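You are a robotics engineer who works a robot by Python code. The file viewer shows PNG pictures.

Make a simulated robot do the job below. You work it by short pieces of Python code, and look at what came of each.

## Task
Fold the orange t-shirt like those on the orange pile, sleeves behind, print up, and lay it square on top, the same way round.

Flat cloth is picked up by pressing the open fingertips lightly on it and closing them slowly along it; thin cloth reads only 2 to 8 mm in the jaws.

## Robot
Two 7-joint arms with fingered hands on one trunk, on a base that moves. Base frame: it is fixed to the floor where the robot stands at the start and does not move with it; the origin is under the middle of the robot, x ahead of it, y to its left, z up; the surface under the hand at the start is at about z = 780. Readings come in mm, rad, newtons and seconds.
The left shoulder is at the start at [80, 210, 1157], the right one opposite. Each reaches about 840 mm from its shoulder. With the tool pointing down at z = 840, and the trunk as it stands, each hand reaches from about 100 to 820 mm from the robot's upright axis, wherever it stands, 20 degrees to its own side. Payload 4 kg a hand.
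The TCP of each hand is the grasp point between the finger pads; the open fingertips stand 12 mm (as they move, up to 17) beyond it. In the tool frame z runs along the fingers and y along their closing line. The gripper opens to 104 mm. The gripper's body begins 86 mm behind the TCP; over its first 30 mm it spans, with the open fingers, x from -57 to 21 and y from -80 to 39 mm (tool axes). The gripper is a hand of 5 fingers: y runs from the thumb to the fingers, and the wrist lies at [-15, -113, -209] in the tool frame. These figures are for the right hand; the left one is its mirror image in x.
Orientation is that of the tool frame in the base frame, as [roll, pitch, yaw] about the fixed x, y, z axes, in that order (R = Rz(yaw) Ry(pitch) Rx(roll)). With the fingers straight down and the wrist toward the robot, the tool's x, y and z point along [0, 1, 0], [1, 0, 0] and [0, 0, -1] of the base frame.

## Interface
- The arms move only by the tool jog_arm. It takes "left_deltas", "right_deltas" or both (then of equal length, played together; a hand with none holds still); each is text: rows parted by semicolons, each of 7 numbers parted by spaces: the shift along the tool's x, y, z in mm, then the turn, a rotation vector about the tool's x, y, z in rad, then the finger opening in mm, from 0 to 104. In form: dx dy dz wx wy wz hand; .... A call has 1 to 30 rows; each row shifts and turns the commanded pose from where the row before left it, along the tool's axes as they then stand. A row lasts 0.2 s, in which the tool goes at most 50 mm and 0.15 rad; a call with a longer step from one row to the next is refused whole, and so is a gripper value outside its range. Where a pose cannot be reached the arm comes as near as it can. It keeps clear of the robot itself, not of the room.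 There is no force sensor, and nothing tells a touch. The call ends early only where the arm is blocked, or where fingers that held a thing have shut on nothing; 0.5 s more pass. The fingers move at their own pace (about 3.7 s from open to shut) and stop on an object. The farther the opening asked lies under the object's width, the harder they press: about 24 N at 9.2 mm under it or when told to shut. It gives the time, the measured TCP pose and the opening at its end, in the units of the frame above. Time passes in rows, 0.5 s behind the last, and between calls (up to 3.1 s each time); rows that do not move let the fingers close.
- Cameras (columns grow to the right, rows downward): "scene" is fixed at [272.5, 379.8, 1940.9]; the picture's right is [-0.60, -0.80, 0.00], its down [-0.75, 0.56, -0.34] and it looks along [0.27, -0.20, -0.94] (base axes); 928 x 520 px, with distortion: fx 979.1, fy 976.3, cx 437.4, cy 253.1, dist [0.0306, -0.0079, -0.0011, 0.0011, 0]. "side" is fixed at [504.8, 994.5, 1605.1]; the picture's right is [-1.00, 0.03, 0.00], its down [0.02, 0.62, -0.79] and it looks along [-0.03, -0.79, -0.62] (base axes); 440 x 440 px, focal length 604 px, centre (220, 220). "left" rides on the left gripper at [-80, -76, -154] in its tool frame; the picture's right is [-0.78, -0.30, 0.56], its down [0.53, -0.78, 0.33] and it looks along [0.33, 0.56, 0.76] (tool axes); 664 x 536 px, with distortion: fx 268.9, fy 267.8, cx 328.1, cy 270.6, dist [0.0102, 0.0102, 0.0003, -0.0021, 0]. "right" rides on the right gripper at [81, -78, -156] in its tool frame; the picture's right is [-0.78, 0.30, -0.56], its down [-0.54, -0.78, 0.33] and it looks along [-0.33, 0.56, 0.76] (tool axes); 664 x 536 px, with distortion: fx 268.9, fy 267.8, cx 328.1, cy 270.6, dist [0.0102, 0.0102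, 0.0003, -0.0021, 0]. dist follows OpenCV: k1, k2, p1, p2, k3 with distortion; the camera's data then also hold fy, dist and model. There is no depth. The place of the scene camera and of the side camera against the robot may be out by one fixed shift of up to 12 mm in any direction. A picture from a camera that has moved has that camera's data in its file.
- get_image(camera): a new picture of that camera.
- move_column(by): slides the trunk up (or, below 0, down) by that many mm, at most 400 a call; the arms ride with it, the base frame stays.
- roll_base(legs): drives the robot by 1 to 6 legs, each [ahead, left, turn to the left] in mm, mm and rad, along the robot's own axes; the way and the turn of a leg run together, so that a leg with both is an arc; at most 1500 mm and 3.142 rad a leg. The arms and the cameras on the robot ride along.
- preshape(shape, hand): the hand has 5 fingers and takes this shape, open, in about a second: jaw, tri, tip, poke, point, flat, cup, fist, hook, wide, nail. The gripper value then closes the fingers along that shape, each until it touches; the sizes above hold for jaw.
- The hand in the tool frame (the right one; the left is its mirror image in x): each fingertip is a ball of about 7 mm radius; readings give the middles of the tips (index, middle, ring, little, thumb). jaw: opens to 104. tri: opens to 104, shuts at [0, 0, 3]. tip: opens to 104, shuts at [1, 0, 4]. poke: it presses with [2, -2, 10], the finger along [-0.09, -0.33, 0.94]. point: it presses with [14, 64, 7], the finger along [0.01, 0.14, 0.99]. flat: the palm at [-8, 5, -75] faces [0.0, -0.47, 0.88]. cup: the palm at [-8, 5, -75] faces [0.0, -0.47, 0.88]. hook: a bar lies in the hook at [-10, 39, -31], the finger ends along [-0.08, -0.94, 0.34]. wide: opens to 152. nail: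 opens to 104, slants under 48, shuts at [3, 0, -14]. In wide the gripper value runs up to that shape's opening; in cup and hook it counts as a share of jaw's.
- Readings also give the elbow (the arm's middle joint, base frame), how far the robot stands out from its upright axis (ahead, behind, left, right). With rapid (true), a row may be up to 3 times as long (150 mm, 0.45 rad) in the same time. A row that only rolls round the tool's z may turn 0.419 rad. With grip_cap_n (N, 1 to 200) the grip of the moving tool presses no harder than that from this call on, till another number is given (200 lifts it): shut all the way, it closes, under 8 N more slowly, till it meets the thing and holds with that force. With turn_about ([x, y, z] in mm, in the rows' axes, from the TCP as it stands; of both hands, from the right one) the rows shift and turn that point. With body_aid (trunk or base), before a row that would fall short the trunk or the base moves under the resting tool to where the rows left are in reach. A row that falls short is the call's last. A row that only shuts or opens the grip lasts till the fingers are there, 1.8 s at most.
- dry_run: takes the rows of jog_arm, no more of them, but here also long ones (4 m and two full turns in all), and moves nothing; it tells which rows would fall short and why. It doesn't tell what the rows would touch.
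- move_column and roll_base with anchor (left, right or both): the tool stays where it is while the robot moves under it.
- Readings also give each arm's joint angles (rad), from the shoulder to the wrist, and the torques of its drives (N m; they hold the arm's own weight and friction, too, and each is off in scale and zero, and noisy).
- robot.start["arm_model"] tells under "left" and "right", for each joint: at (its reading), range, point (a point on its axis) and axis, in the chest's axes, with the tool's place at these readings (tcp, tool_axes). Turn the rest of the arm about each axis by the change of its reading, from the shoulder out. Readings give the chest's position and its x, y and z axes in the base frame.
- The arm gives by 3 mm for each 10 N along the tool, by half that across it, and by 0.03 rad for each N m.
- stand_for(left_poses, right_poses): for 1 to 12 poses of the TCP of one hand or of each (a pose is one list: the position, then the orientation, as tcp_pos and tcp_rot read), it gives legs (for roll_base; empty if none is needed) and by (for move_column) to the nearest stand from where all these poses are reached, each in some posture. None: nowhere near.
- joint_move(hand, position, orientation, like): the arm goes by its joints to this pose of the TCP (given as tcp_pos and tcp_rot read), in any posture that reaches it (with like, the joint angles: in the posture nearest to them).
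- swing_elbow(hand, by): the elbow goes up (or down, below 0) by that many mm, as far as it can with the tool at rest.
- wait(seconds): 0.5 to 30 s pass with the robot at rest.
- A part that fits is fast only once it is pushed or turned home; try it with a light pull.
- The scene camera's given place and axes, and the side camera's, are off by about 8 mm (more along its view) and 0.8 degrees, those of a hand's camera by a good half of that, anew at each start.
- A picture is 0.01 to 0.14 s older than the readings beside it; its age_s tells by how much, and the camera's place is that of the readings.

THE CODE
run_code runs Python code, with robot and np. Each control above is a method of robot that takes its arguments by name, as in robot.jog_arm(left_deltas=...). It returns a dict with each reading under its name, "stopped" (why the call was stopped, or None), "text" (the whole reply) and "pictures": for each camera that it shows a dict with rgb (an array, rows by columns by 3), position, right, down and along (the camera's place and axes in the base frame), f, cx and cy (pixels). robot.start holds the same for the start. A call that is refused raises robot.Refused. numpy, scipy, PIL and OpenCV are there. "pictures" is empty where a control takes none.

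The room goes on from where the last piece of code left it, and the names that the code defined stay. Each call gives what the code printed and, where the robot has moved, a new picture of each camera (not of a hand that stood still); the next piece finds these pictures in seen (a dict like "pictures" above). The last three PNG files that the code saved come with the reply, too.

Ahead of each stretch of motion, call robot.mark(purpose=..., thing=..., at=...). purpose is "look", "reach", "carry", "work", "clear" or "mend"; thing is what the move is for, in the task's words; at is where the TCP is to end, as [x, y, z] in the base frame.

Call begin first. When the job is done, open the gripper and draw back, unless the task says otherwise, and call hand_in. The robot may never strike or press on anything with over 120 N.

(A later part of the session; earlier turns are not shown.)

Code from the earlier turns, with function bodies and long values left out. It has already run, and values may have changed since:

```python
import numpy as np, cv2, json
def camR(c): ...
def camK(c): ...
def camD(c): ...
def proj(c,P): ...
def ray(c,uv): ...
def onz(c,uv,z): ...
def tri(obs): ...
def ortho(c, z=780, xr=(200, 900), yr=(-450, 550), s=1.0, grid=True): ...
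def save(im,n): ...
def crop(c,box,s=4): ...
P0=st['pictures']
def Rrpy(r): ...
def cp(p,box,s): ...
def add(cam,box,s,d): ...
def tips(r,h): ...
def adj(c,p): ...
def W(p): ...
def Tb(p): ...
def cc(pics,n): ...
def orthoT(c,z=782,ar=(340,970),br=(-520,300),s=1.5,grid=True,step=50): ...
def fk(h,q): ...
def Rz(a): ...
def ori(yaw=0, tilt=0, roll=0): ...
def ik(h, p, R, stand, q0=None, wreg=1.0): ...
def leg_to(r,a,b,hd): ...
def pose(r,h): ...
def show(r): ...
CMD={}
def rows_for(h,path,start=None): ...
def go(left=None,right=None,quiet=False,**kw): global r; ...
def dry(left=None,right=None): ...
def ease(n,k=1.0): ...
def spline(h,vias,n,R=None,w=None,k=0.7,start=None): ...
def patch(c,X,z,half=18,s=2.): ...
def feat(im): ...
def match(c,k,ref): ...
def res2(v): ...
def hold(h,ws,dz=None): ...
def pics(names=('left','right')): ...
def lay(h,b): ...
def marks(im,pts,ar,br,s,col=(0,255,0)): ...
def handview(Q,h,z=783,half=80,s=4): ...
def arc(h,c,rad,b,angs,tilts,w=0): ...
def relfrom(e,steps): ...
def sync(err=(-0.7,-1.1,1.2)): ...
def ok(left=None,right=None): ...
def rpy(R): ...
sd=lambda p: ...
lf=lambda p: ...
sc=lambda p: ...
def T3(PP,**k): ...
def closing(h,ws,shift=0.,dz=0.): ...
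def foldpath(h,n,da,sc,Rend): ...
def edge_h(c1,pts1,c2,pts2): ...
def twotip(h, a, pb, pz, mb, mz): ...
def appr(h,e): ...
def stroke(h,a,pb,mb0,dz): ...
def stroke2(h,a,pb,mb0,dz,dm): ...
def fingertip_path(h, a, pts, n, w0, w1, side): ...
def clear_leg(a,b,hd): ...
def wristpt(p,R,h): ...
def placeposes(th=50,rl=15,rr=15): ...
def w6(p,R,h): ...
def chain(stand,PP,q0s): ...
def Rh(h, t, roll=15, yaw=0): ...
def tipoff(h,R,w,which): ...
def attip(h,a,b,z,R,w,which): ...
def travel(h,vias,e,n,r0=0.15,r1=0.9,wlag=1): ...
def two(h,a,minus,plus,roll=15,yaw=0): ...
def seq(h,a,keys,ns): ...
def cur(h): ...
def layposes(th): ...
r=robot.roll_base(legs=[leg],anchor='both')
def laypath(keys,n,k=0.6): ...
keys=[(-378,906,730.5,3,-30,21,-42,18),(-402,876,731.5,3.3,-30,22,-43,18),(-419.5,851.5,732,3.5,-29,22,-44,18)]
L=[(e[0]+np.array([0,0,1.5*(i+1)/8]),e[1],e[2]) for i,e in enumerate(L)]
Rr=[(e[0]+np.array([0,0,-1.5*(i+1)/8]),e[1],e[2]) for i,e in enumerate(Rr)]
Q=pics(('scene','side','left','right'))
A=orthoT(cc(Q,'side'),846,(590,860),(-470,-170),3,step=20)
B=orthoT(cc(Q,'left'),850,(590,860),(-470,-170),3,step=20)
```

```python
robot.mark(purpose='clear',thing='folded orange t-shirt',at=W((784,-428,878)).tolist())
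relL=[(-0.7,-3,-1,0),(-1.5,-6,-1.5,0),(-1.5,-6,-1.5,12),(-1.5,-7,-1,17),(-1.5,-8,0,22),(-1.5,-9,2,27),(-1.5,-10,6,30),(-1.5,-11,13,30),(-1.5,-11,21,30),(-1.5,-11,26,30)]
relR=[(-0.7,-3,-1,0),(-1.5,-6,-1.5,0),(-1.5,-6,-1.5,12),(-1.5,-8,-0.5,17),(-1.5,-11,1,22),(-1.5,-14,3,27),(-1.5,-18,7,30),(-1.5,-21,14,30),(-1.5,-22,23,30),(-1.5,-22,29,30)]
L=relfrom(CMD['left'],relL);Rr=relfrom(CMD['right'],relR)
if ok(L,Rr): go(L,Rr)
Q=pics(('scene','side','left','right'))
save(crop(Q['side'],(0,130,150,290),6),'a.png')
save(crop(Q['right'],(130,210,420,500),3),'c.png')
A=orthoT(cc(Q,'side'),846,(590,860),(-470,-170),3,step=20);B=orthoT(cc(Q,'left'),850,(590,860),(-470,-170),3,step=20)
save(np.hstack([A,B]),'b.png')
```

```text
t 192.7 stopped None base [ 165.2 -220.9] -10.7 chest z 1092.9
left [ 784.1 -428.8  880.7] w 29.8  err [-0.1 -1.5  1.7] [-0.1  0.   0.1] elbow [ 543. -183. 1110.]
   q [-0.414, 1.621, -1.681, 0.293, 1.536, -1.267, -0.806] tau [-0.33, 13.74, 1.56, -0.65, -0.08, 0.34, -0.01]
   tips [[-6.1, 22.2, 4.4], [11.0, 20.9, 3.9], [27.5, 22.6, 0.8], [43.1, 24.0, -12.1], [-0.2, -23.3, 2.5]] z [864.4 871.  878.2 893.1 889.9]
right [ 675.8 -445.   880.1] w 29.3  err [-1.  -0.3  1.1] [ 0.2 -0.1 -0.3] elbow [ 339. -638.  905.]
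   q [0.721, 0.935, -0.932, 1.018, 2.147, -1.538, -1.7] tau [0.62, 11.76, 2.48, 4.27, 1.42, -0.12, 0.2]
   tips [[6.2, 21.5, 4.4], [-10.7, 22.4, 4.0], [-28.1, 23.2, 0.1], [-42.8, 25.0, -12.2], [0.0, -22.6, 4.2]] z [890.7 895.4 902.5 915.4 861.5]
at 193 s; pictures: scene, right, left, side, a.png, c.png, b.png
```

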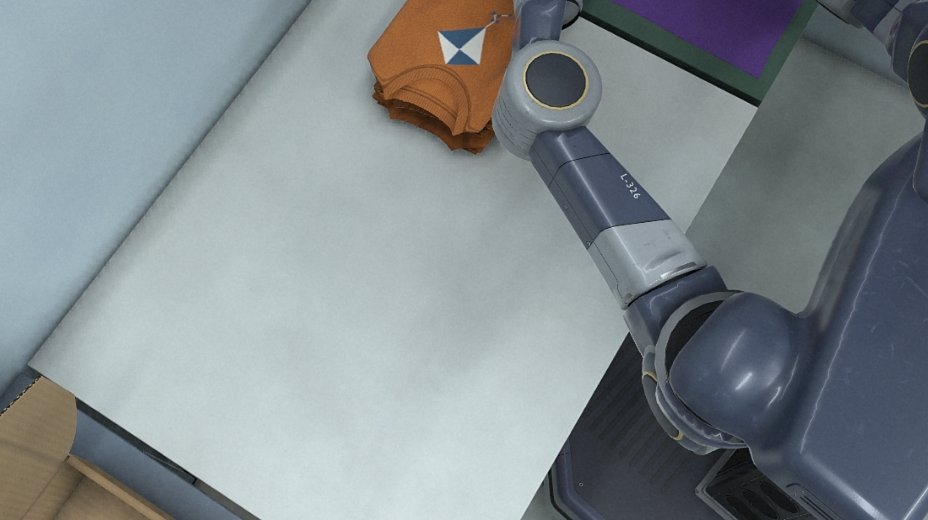

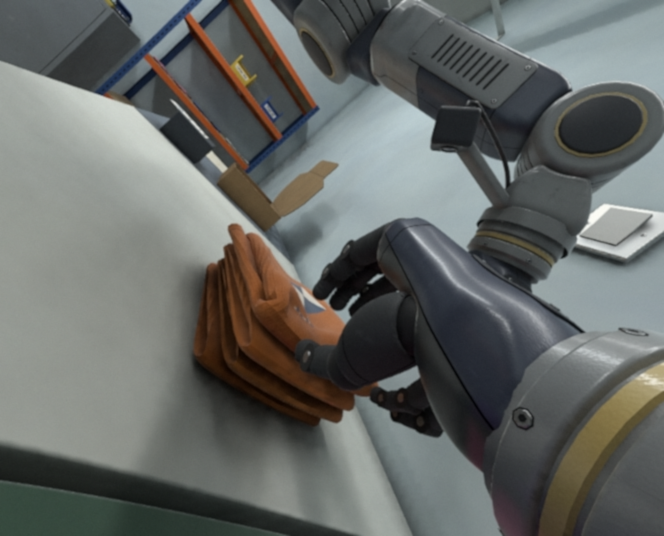

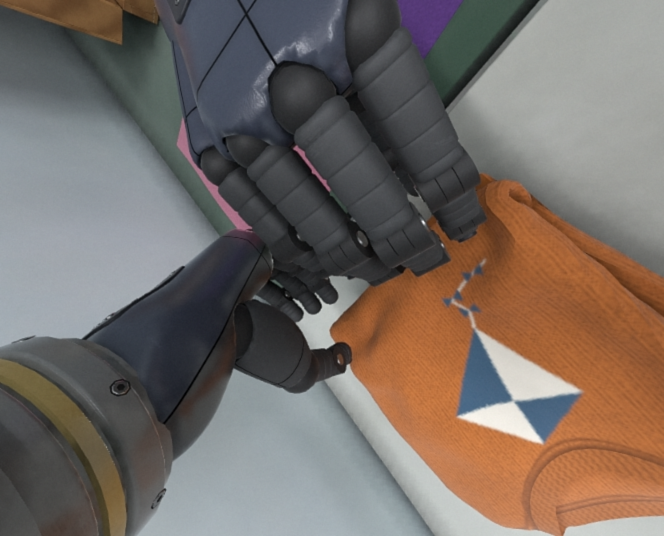

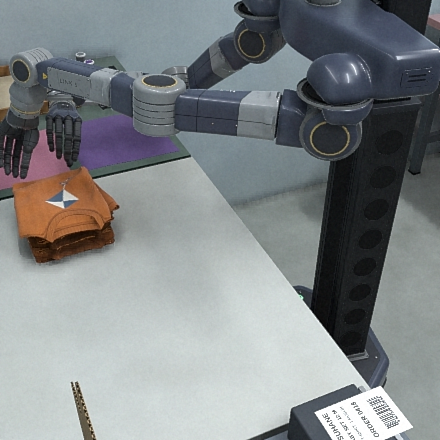

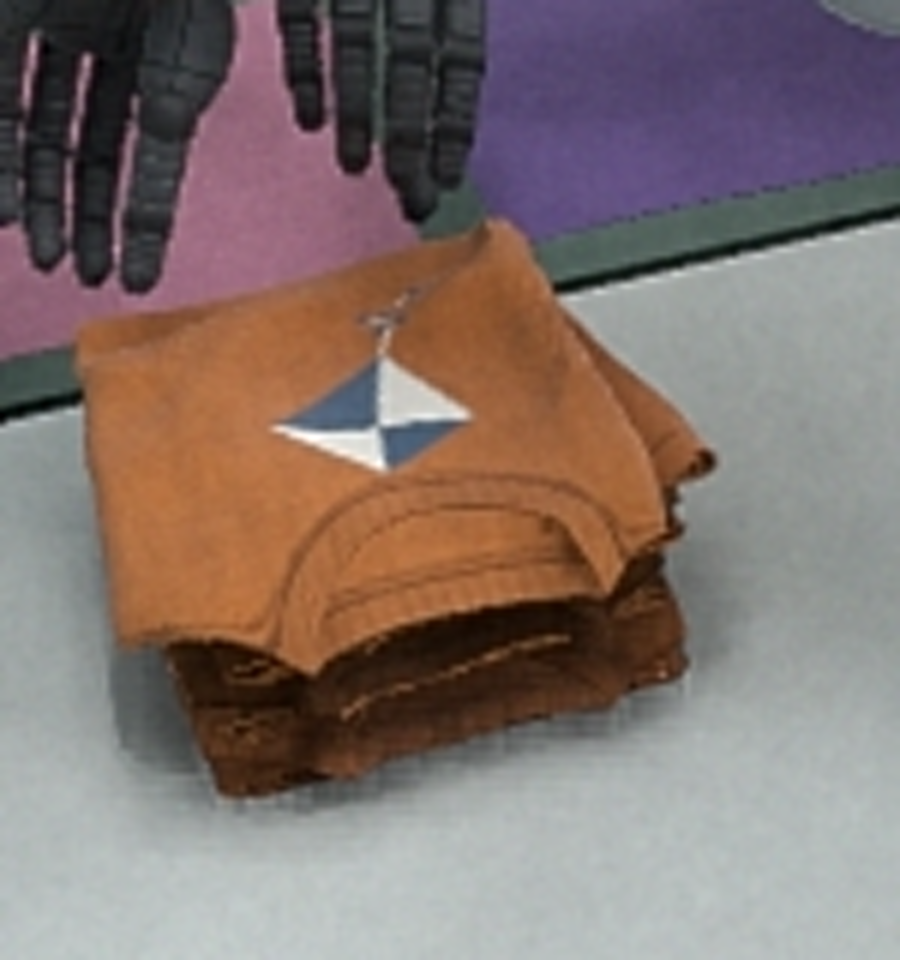

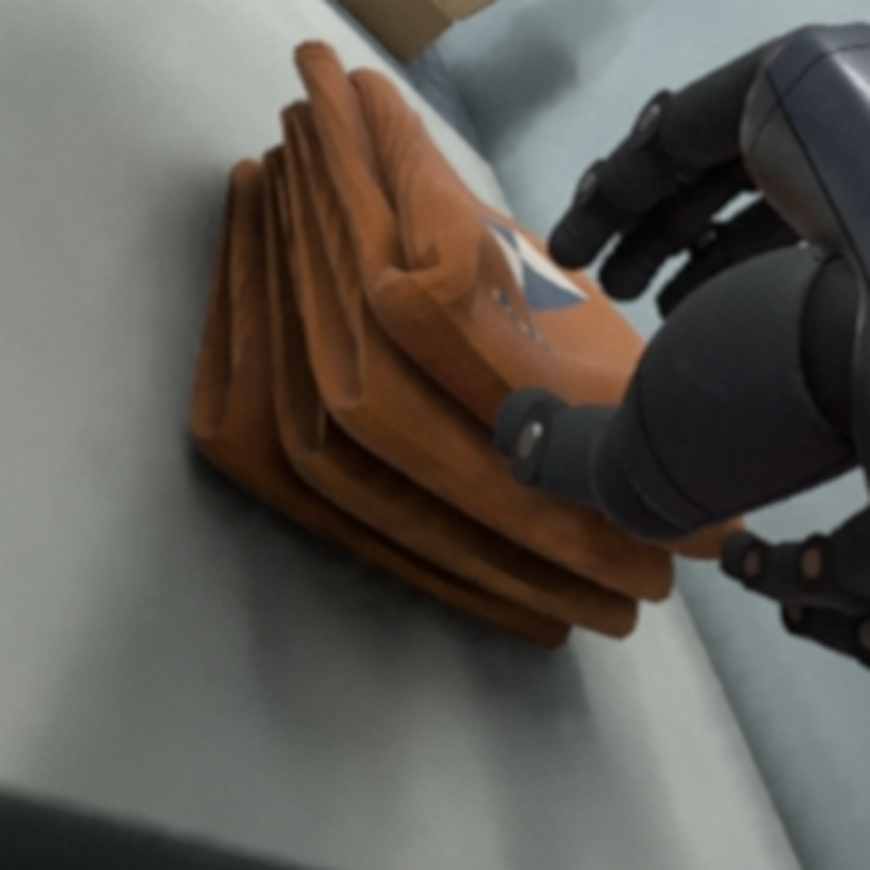

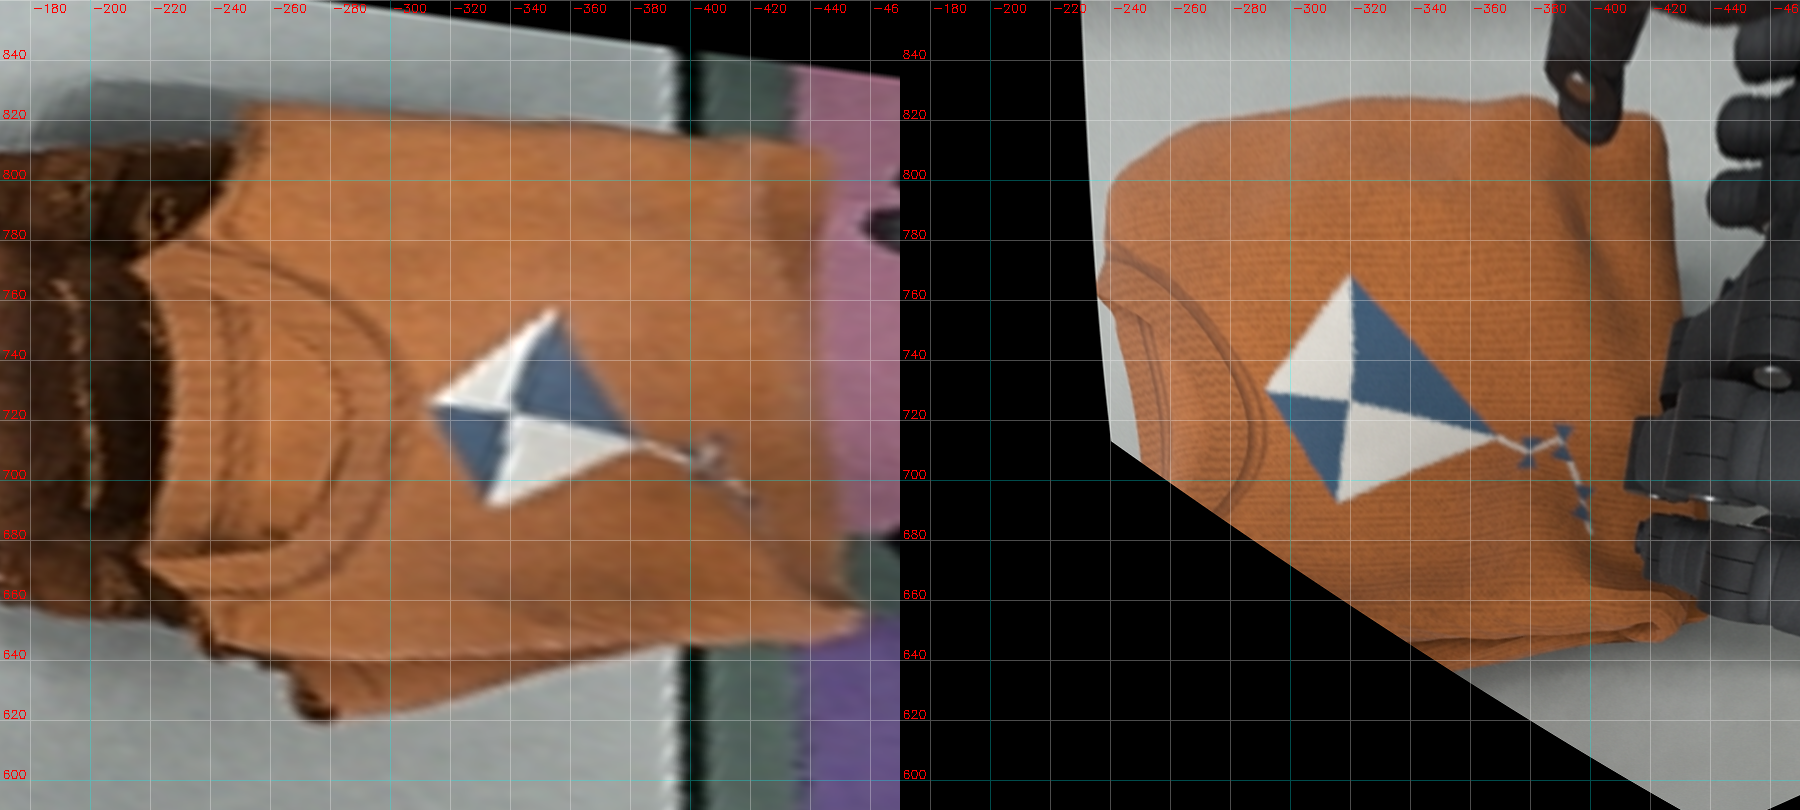

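```python
save(np.hstack([crop(Q['scene'],(340,0,570,180),4),crop(P0['scene'],(340,0,570,180),4)]),'b.png')
save(np.hstack([crop(Q['side'],(0,150,140,280),6),crop(P0['side'],(0,150,140,280),6)]),'a.png')
T3(Q,fartip=[('side',(318/6,130+676/6)),('scene',(384,98))],
 farsh=[('side',(120/6,130+642/6)),('scene',(367,55))],
 neartip=[('side',(610/6,130+596/6)),('scene',(454,136))],
 kitetop=[('side',(385/6,130+472/6)),('left',(543,443))],
 kitefar=[('side',(271/6,130+430/6)),('left',(456,415))],
 kitenear=[('side',(473/6,130+416/6)),('left',(581,394))],
 kitebot=[('side',(383/6,130+355/6)),('left',(474,327))],
 nearhem=[('side',(716/6,130+460/6)),('right',(130+305/3,210+48/3))],
 nearfold=[('right',(130+378/3,210+295/3)),('left',(498,181))],
 farfold=[('side',(78/6,130+330/6)),('left',(331,333)),('right',(130+730/3,210+545/3))])
```

```text
fartip [ 770. -223.  838.] [2.5, 2.5]
farsh [ 825. -265.  837.] [0.4, 0.4]
neartip [ 670. -227.  836.] [0.1, 0.1]
kitetop [ 727. -297.  856.] [0.2, 0.2]
kitefar [ 759. -328.  862.] [0.0, 0.0]
kitenear [ 692. -318.  856.] [0.1, 0.1]
kitebot [ 712. -370.  854.] [0.1, 0.1]
nearhem [ 620. -272.  847.] [0.6, 0.6]
nearfold [ 648. -428.  850.] [4.0, 4.0]
farfold [ 810. -421.  857.] [1.6, 1.7, 2.6]
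at 193 s; pictures: b.png, a.png
```

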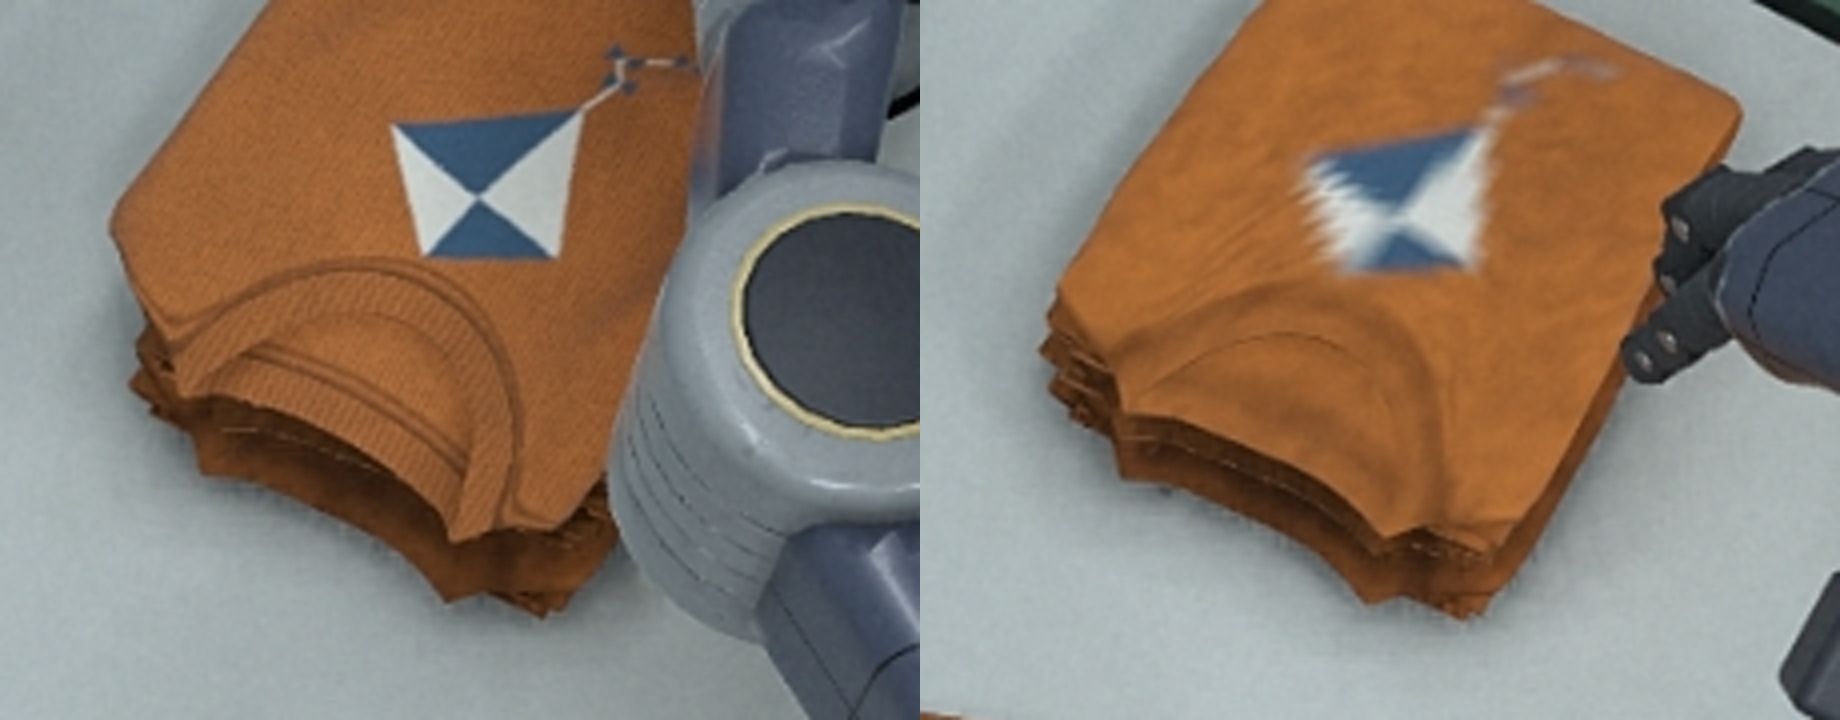

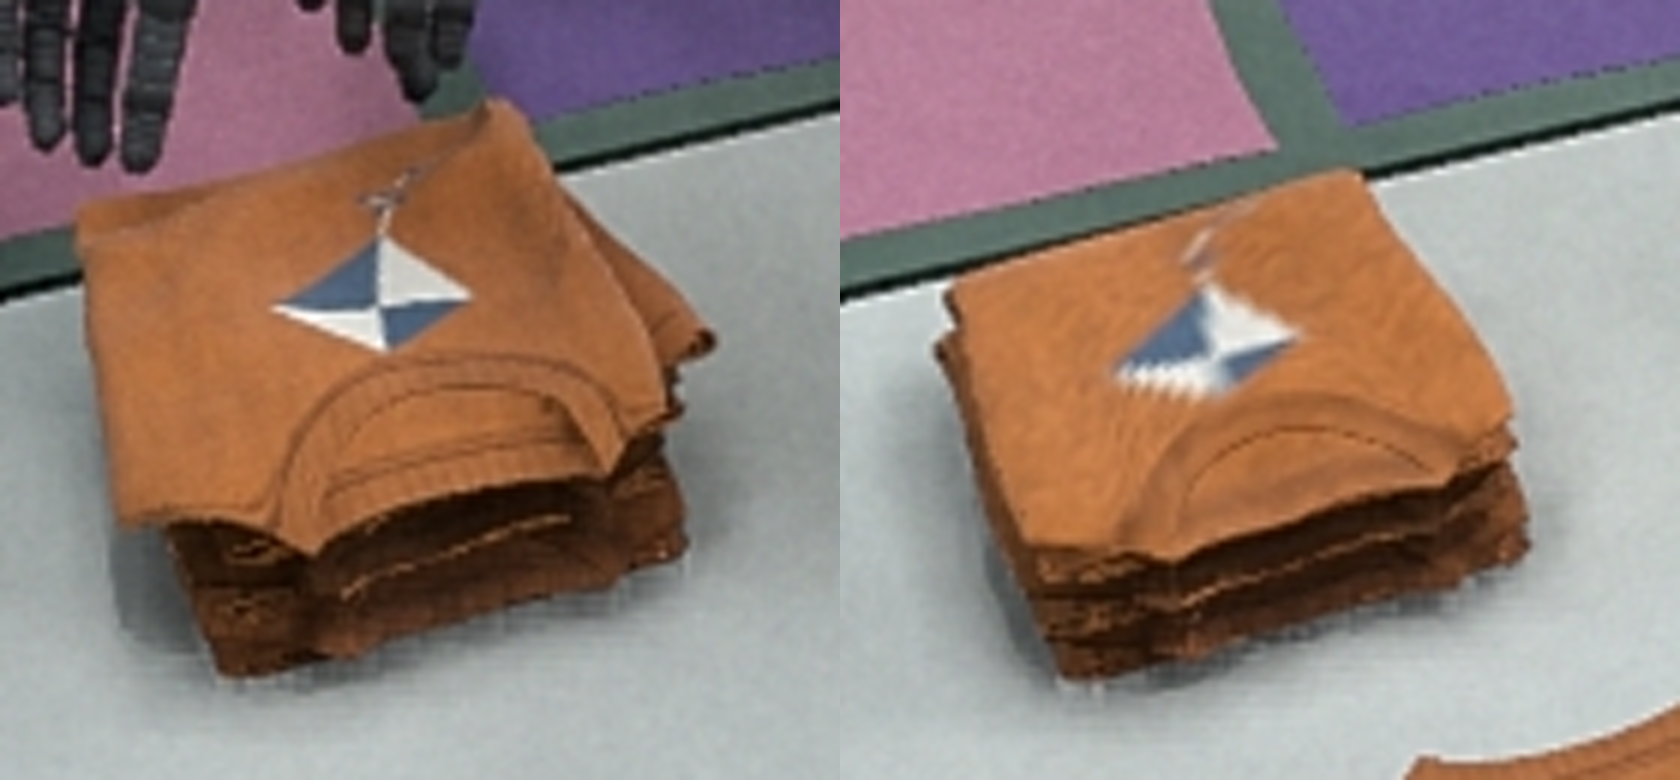

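```python
robot.mark(purpose='reach',thing='folded orange t-shirt (sides, to square it)',at=W((845,-290,848)).tolist())
RLs=Rh('left',-2,12,0);RRs=Rh('right',-42,12,0)
eL=attip('left',845,-272,840.5,RLs,28,'plus');eR=attip('right',603,-286,845,RRs,30,'minus')
for h,e in(('left',eL),('right',eR)): print(h,e[0].round(1),(e[0]+tipoff(h,e[1],e[2],'minus')).round(1),(e[0]+tipoff(h,e[1],e[2],'plus')).round(1))
L=travel('left',[(806,-400,893),(838,-330,885),(845,-297,862)],eL,13,r0=0.0,r1=0.8)
Rr=travel('right',[(640,-440,893),(606,-370,885),(602,-290,868)],eR,13,r0=0.0,r1=0.8)
q=np.array(r['right_joint angles'])
print(ik('right',eR[0],eR[1],(165.2,-220.9,-10.7,1092),q)[3].round(0))
if ok(L,Rr): go(L,Rr)
Q=pics(('scene','side','left','right'))
save(crop(Q['side'],(0,130,150,290),6),'a.png')
save(np.hstack([crop(Q['left'],(230,200,530,500),3),crop(Q['right'],(170,180,470,480),3)]),'c.png')
```

```text
left [ 845.  -292.8  842.3] [ 839.9 -313.3  836.8] [ 845.5 -272.   840.5]
right [ 603.  -271.4  861.6] [ 603.5 -286.   845. ] [ 597.9 -251.8  872.8]
[[ 202. -444. 1162.]
 [ 202. -444. 1092.]
 [ 238. -482. 1019.]
 [ 302. -577.  842.]
 [ 385. -545.  885.]
 [ 574. -495.  940.]
 [ 586. -427.  928.]]
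t 196.3 stopped None base [ 165.2 -220.9] -10.7 chest z 1092.9
left [ 844.1 -293.6  843.7] w 29.0  err [-0.9 -0.9  1.4] [-0.   0.3  0.2] elbow [ 580.    5. 1057.]
   q [0.234, 1.459, -1.449, 0.679, 1.84, -1.072, -1.131] tau [-0.27, 12.63, 4.95, 0.74, 0.6, 0.47, -0.01]
   tips [[-5.4, 21.3, 4.8], [11.0, 20.9, 3.9], [26.8, 21.9, 0.7], [43.1, 24.0, -12.1], [-0.5, -21.2, 3.1]] z [837.2 841.4 847.7 863.4 841.3]
right [ 602.6 -270.9  862.1] w 29.3  err [-0.4  0.4  0.5] [ 0.1 -0.3 -0.3] elbow [ 302. -596.  852.]
   q [0.733, 0.665, -1.161, 1.571, 1.874, -1.143, -1.374] tau [0.71, 6.65, 2.18, 4.6, 1.26, 0.18, 0.15]
   tips [[6.2, 21.5, 4.4], [-10.7, 22.4, 4.0], [-28.1, 23.2, 0.1], [-42.8, 25.0, -12.2], [0.0, -22.6, 4.2]] z [872.3 875.9 882.1 894.5 843.9]
at 196 s; pictures: scene, right, left, side, a.png, c.png
```

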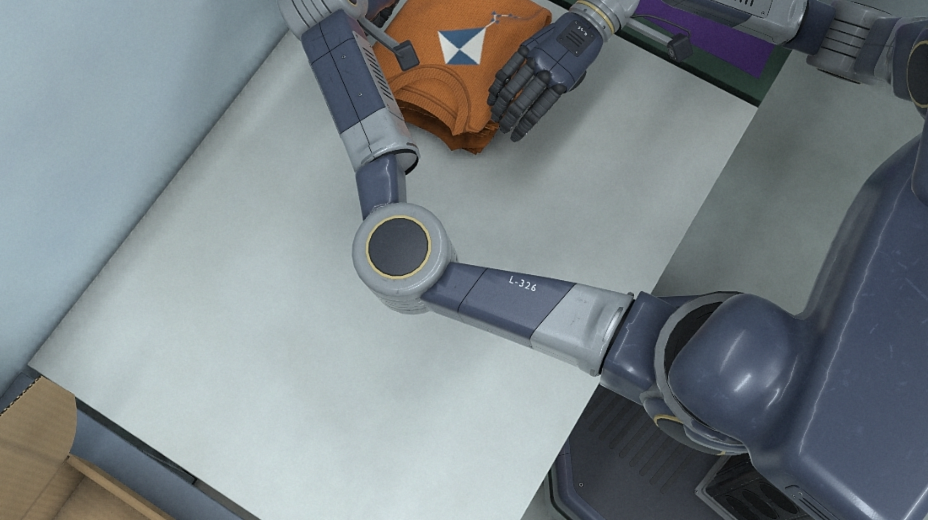

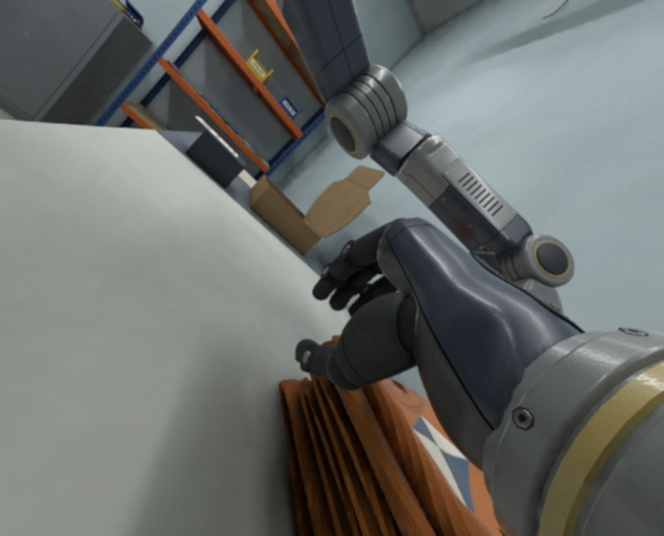

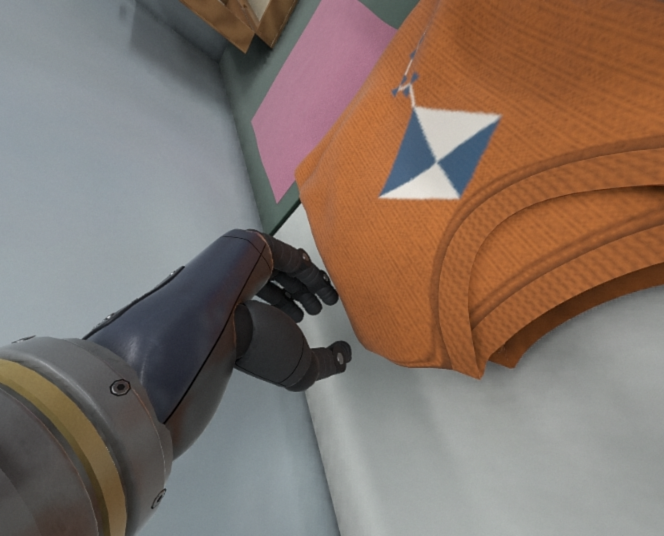

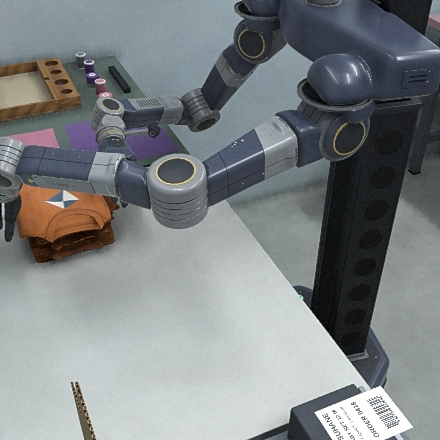

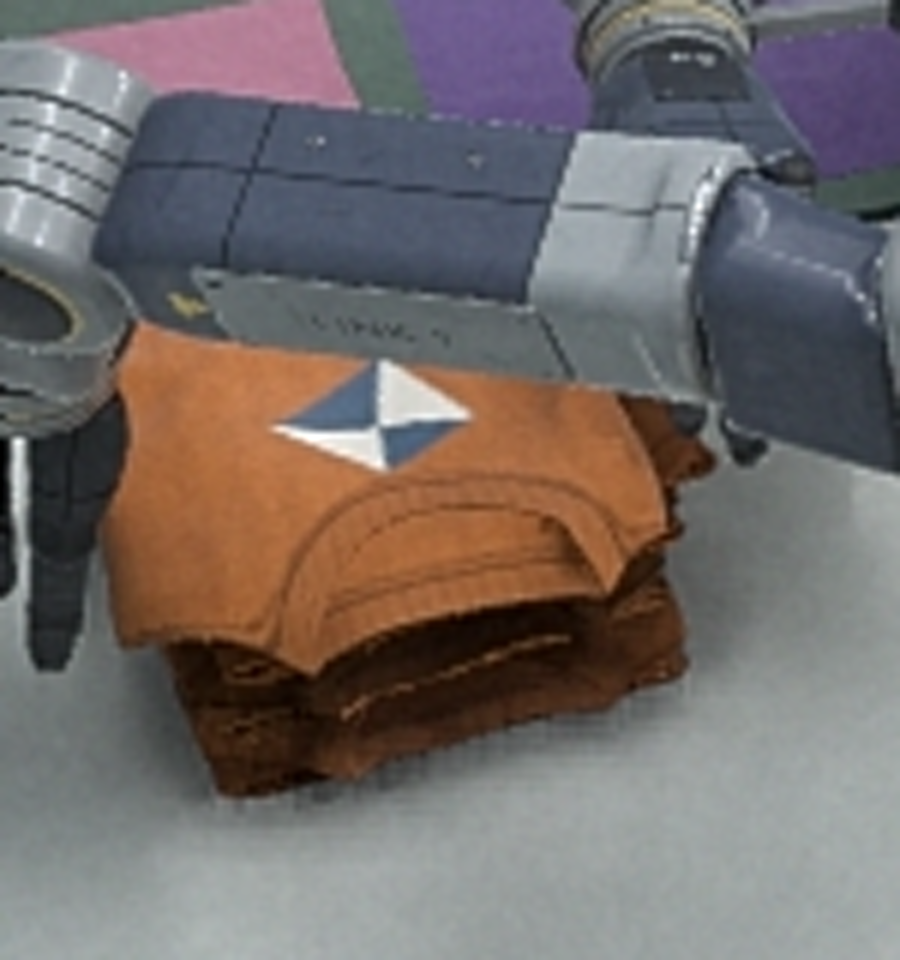

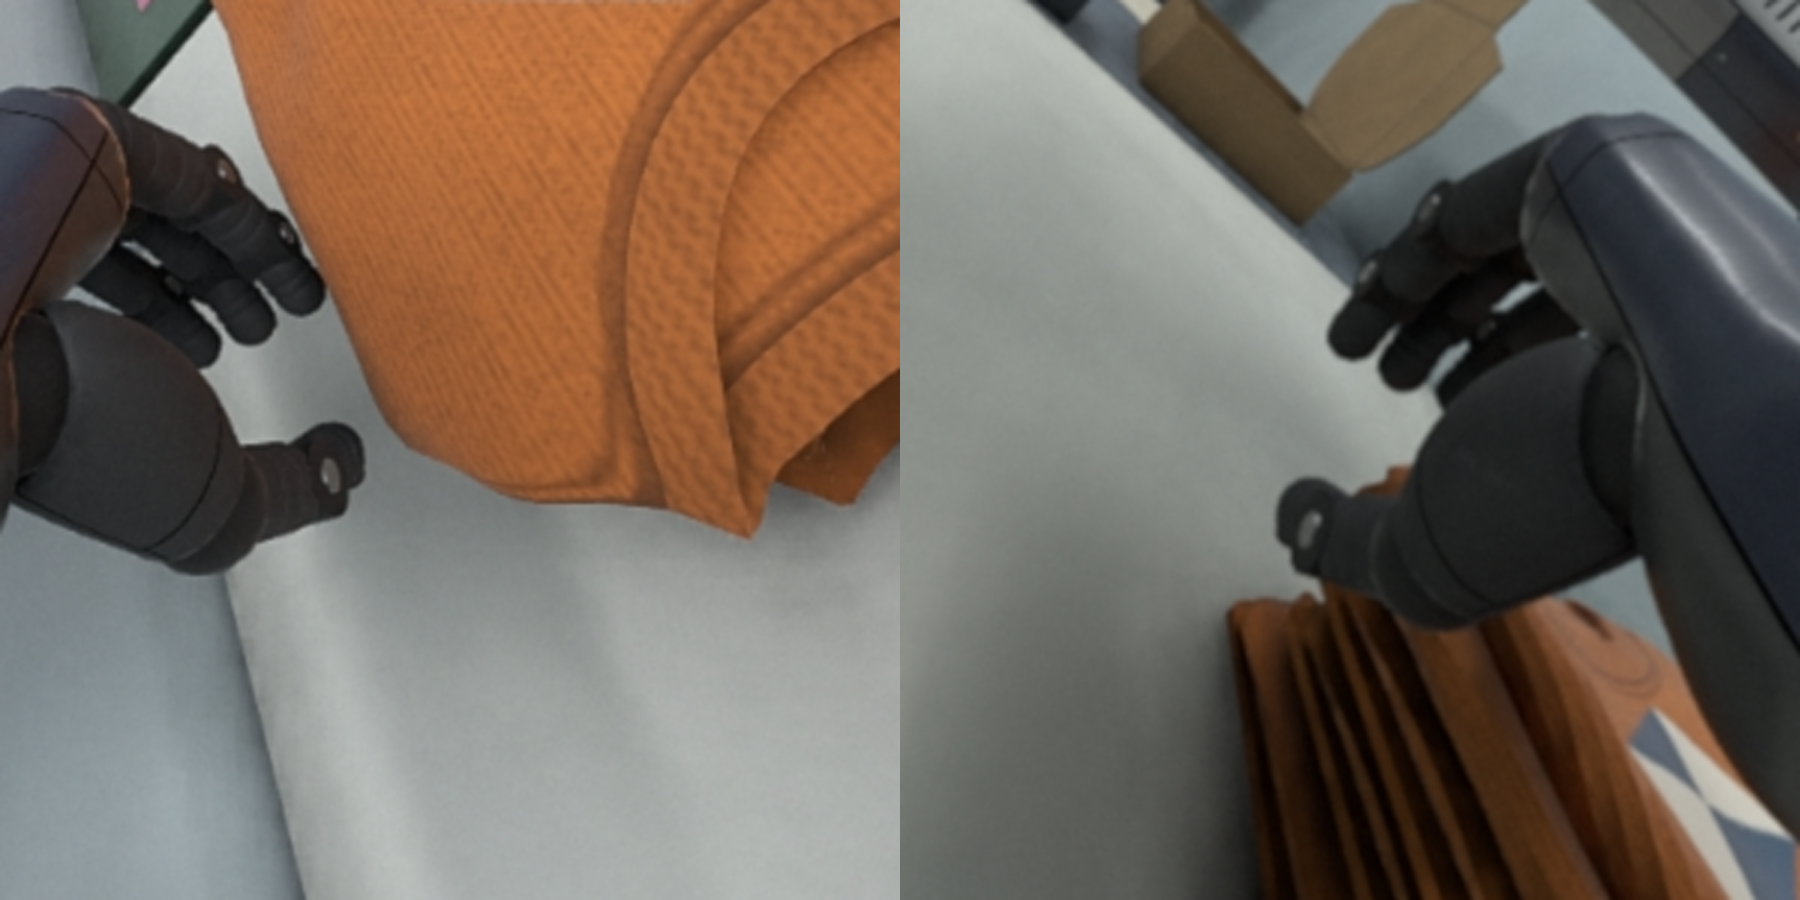

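```python
eL=attip('left',818,-274,840,Rh('left',2,10,0),28,'plus');eR=attip('right',637,-286,845.5,Rh('right',-32,12,0),30,'minus')
robot.mark(purpose='work',thing='folded orange t-shirt (square its sides)',at=W(eL[0]).tolist())
print((eL[0]+tipoff('left',eL[1],28,'minus')).round(1))
L=travel('left',[],eL,8,r0=0.0,r1=0.5);Rr=travel('right',[],eR,8,r0=0.0,r1=0.5)
if ok(L,Rr): go(L,Rr)
Q=pics(('scene','side','left','right'))
save(crop(Q['side'],(0,130,150,290),6),'a.png')
save(np.hstack([crop(Q['left'],(230,200,530,500),3),crop(Q['right'],(200,236,500,536),3)]),'c.png')
```

```text
[ 812.7 -315.4  839.4]
t 198.4 stopped None base [ 165.2 -220.9] -10.7 chest z 1093.3
left [ 817.9 -295.6  845.7] w 29.0  err [-0.1 -1.   2.4] [-0.3 -0.1  0.4] elbow [ 575.   34. 1048.]
   q [0.333, 1.429, -1.449, 0.852, 1.861, -1.026, -1.063] tau [-1.05, 10.52, 4.91, 1.36, 0.89, -0.08, 0.04]
   tips [[-5.4, 21.3, 4.8], [11.0, 20.9, 3.9], [26.8, 21.9, 0.7], [43.1, 24.0, -12.1], [1.0, -22.0, 2.9]] z [840.9 844.6 850.6 866.1 842.1]
right [ 636.5 -268.8  861.4] w 31.2  err [-0.5 -0.1  2.1] [ 0.3 -0.3 -0.1] elbow [ 351. -611.  889.]
   q [0.595, 0.85, -1.152, 1.485, 1.812, -1.107, -1.271] tau [0.9, 9.5, 2.37, 3.03, 0.27, 0.57, 0.06]
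   tips [[6.2, 21.5, 4.4], [-10.7, 22.4, 4.0], [-28.1, 23.2, 0.1], [-42.8, 25.0, -12.2], [1.1, -20.2, 1.9]] z [868.1 872.  878.8 892.5 848.8]
at 199 s; pictures: scene, right, left, side, a.png, c.png
```

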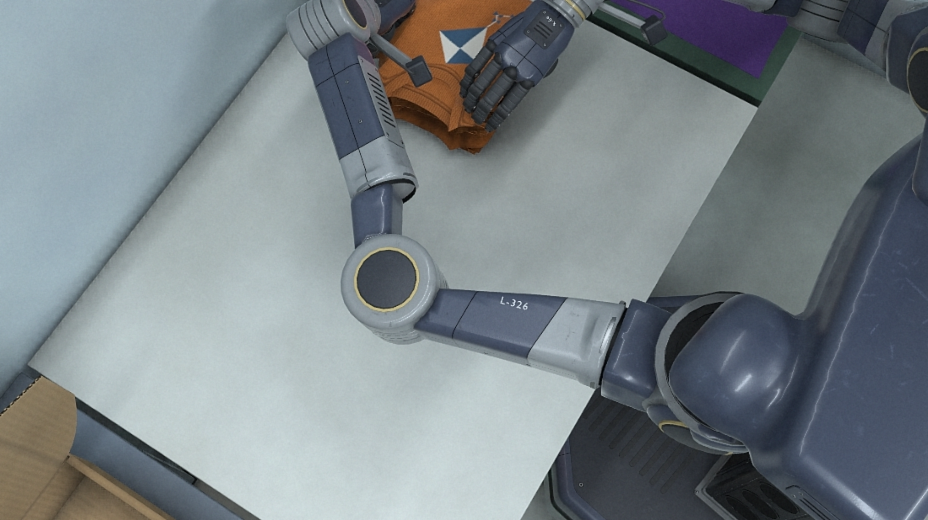

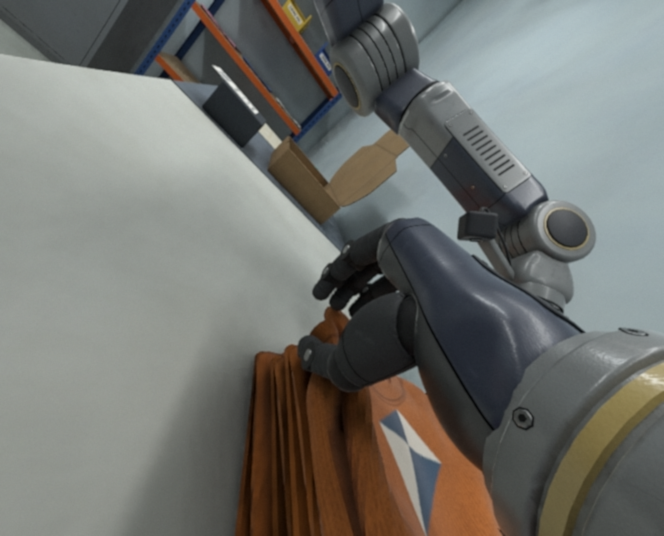

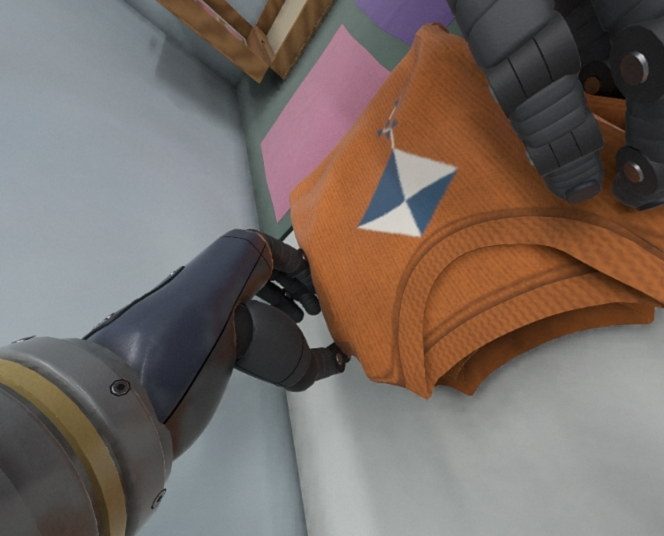

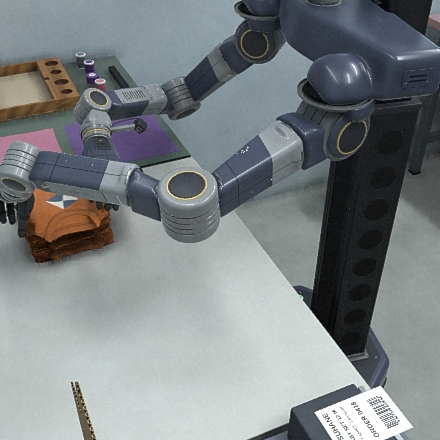

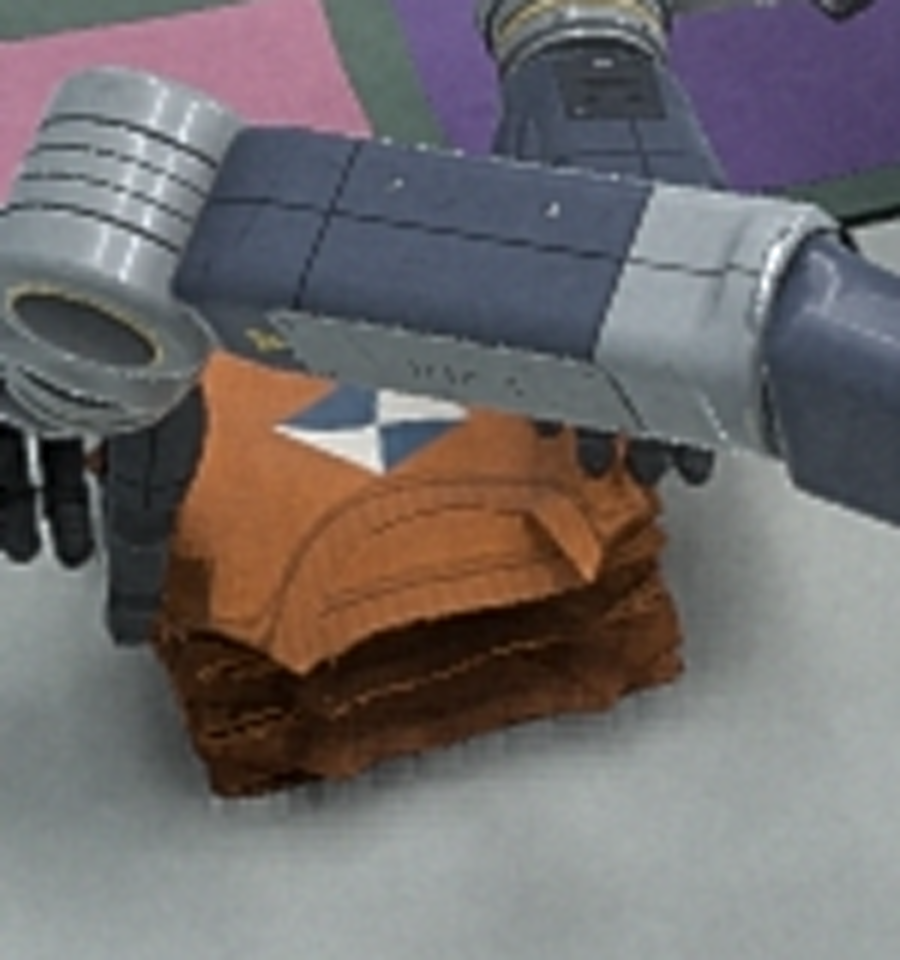

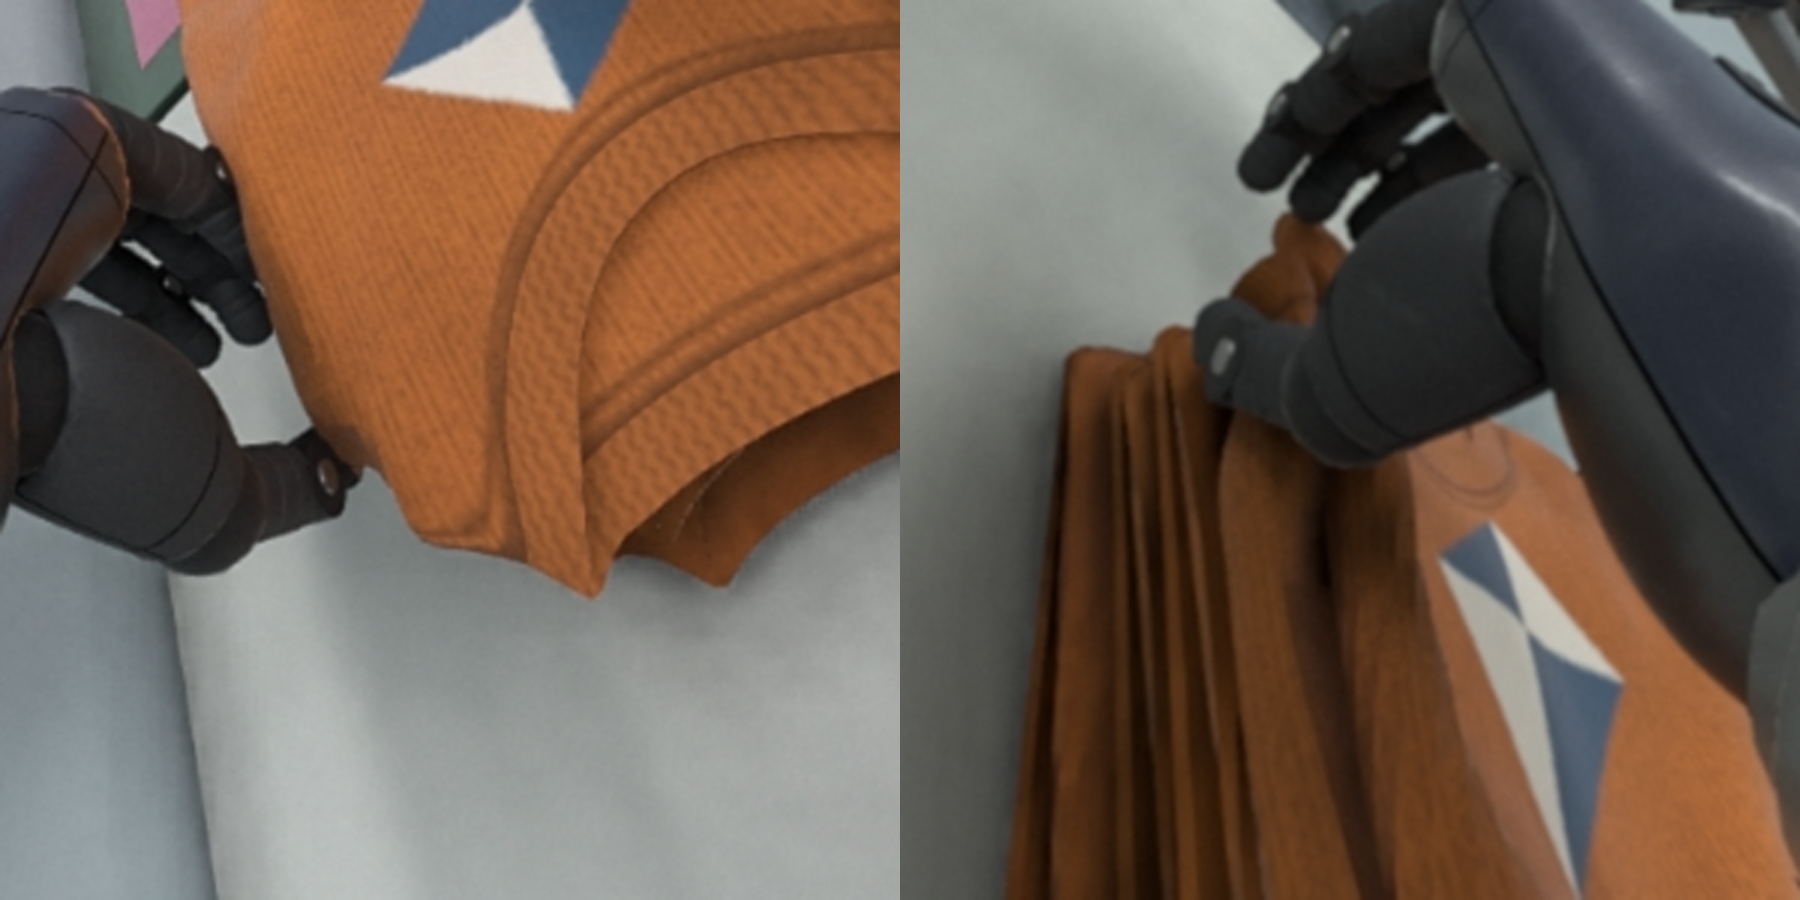

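```python
robot.mark(purpose='clear',thing='folded orange t-shirt',at=W((845,-290,900)).tolist())
L=spline('left',[CMD['left'][0]+np.array(v) for v in[(16,0,1),(27,2,18),(30,6,55)]],7,k=0.7)
Rr=spline('right',[CMD['right'][0]+np.array(v) for v in[(-22,0,2),(-40,-2,20),(-52,-6,55)]],7,k=0.7)
if ok(L,Rr): go(L,Rr)
Q=pics(('scene','side','left','right'))
save(crop(Q['side'],(0,130,150,290),6),'a.png')
A=orthoT(cc(Q,'scene'),845,(590,860),(-470,-170),3,step=20);B=orthoT(cc(Q,'left'),848,(590,860),(-470,-170),3,step=20)
save(np.hstack([A,B]),'b.png')
```

```text
t 200.5 stopped None base [ 165.2 -220.9] -10.7 chest z 1092.8
left [ 847.5 -289.5  900.5] w 29.0  err [-0.5 -0.9  2.2] [-0.2  0.   0.2] elbow [ 581.   10. 1075.]
   q [0.253, 1.525, -1.36, 0.653, 1.892, -1.171, -1.138] tau [-0.49, 12.67, 4.76, 0.77, 0.81, 0.5, 0.04]
   tips [[-5.4, 21.3, 4.8], [11.0, 20.9, 3.9], [26.8, 21.9, 0.7], [43.1, 24.0, -12.1], [-0.1, -22.9, 3.4]] z [895.7 899.4 905.3 920.8 896.3]
right [ 584.5 -274.7  914.9] w 30.0  err [-0.5  0.   0.6] [ 0.3 -0.4 -0. ] elbow [ 331. -632.  895.]
   q [0.726, 0.874, -1.164, 1.758, 1.78, -1.131, -1.049] tau [0.3, 8.28, 2.75, 3.27, 0.89, 0.66, 0.25]
   tips [[6.2, 21.5, 4.4], [-10.7, 22.4, 4.0], [-28.1, 23.2, 0.1], [-42.8, 25.0, -12.2], [-0.2, -23.7, 2.9]] z [921.6 925.5 932.3 946.1 899.9]
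at 200 s; pictures: scene, right, left, side, a.png, b.png
```

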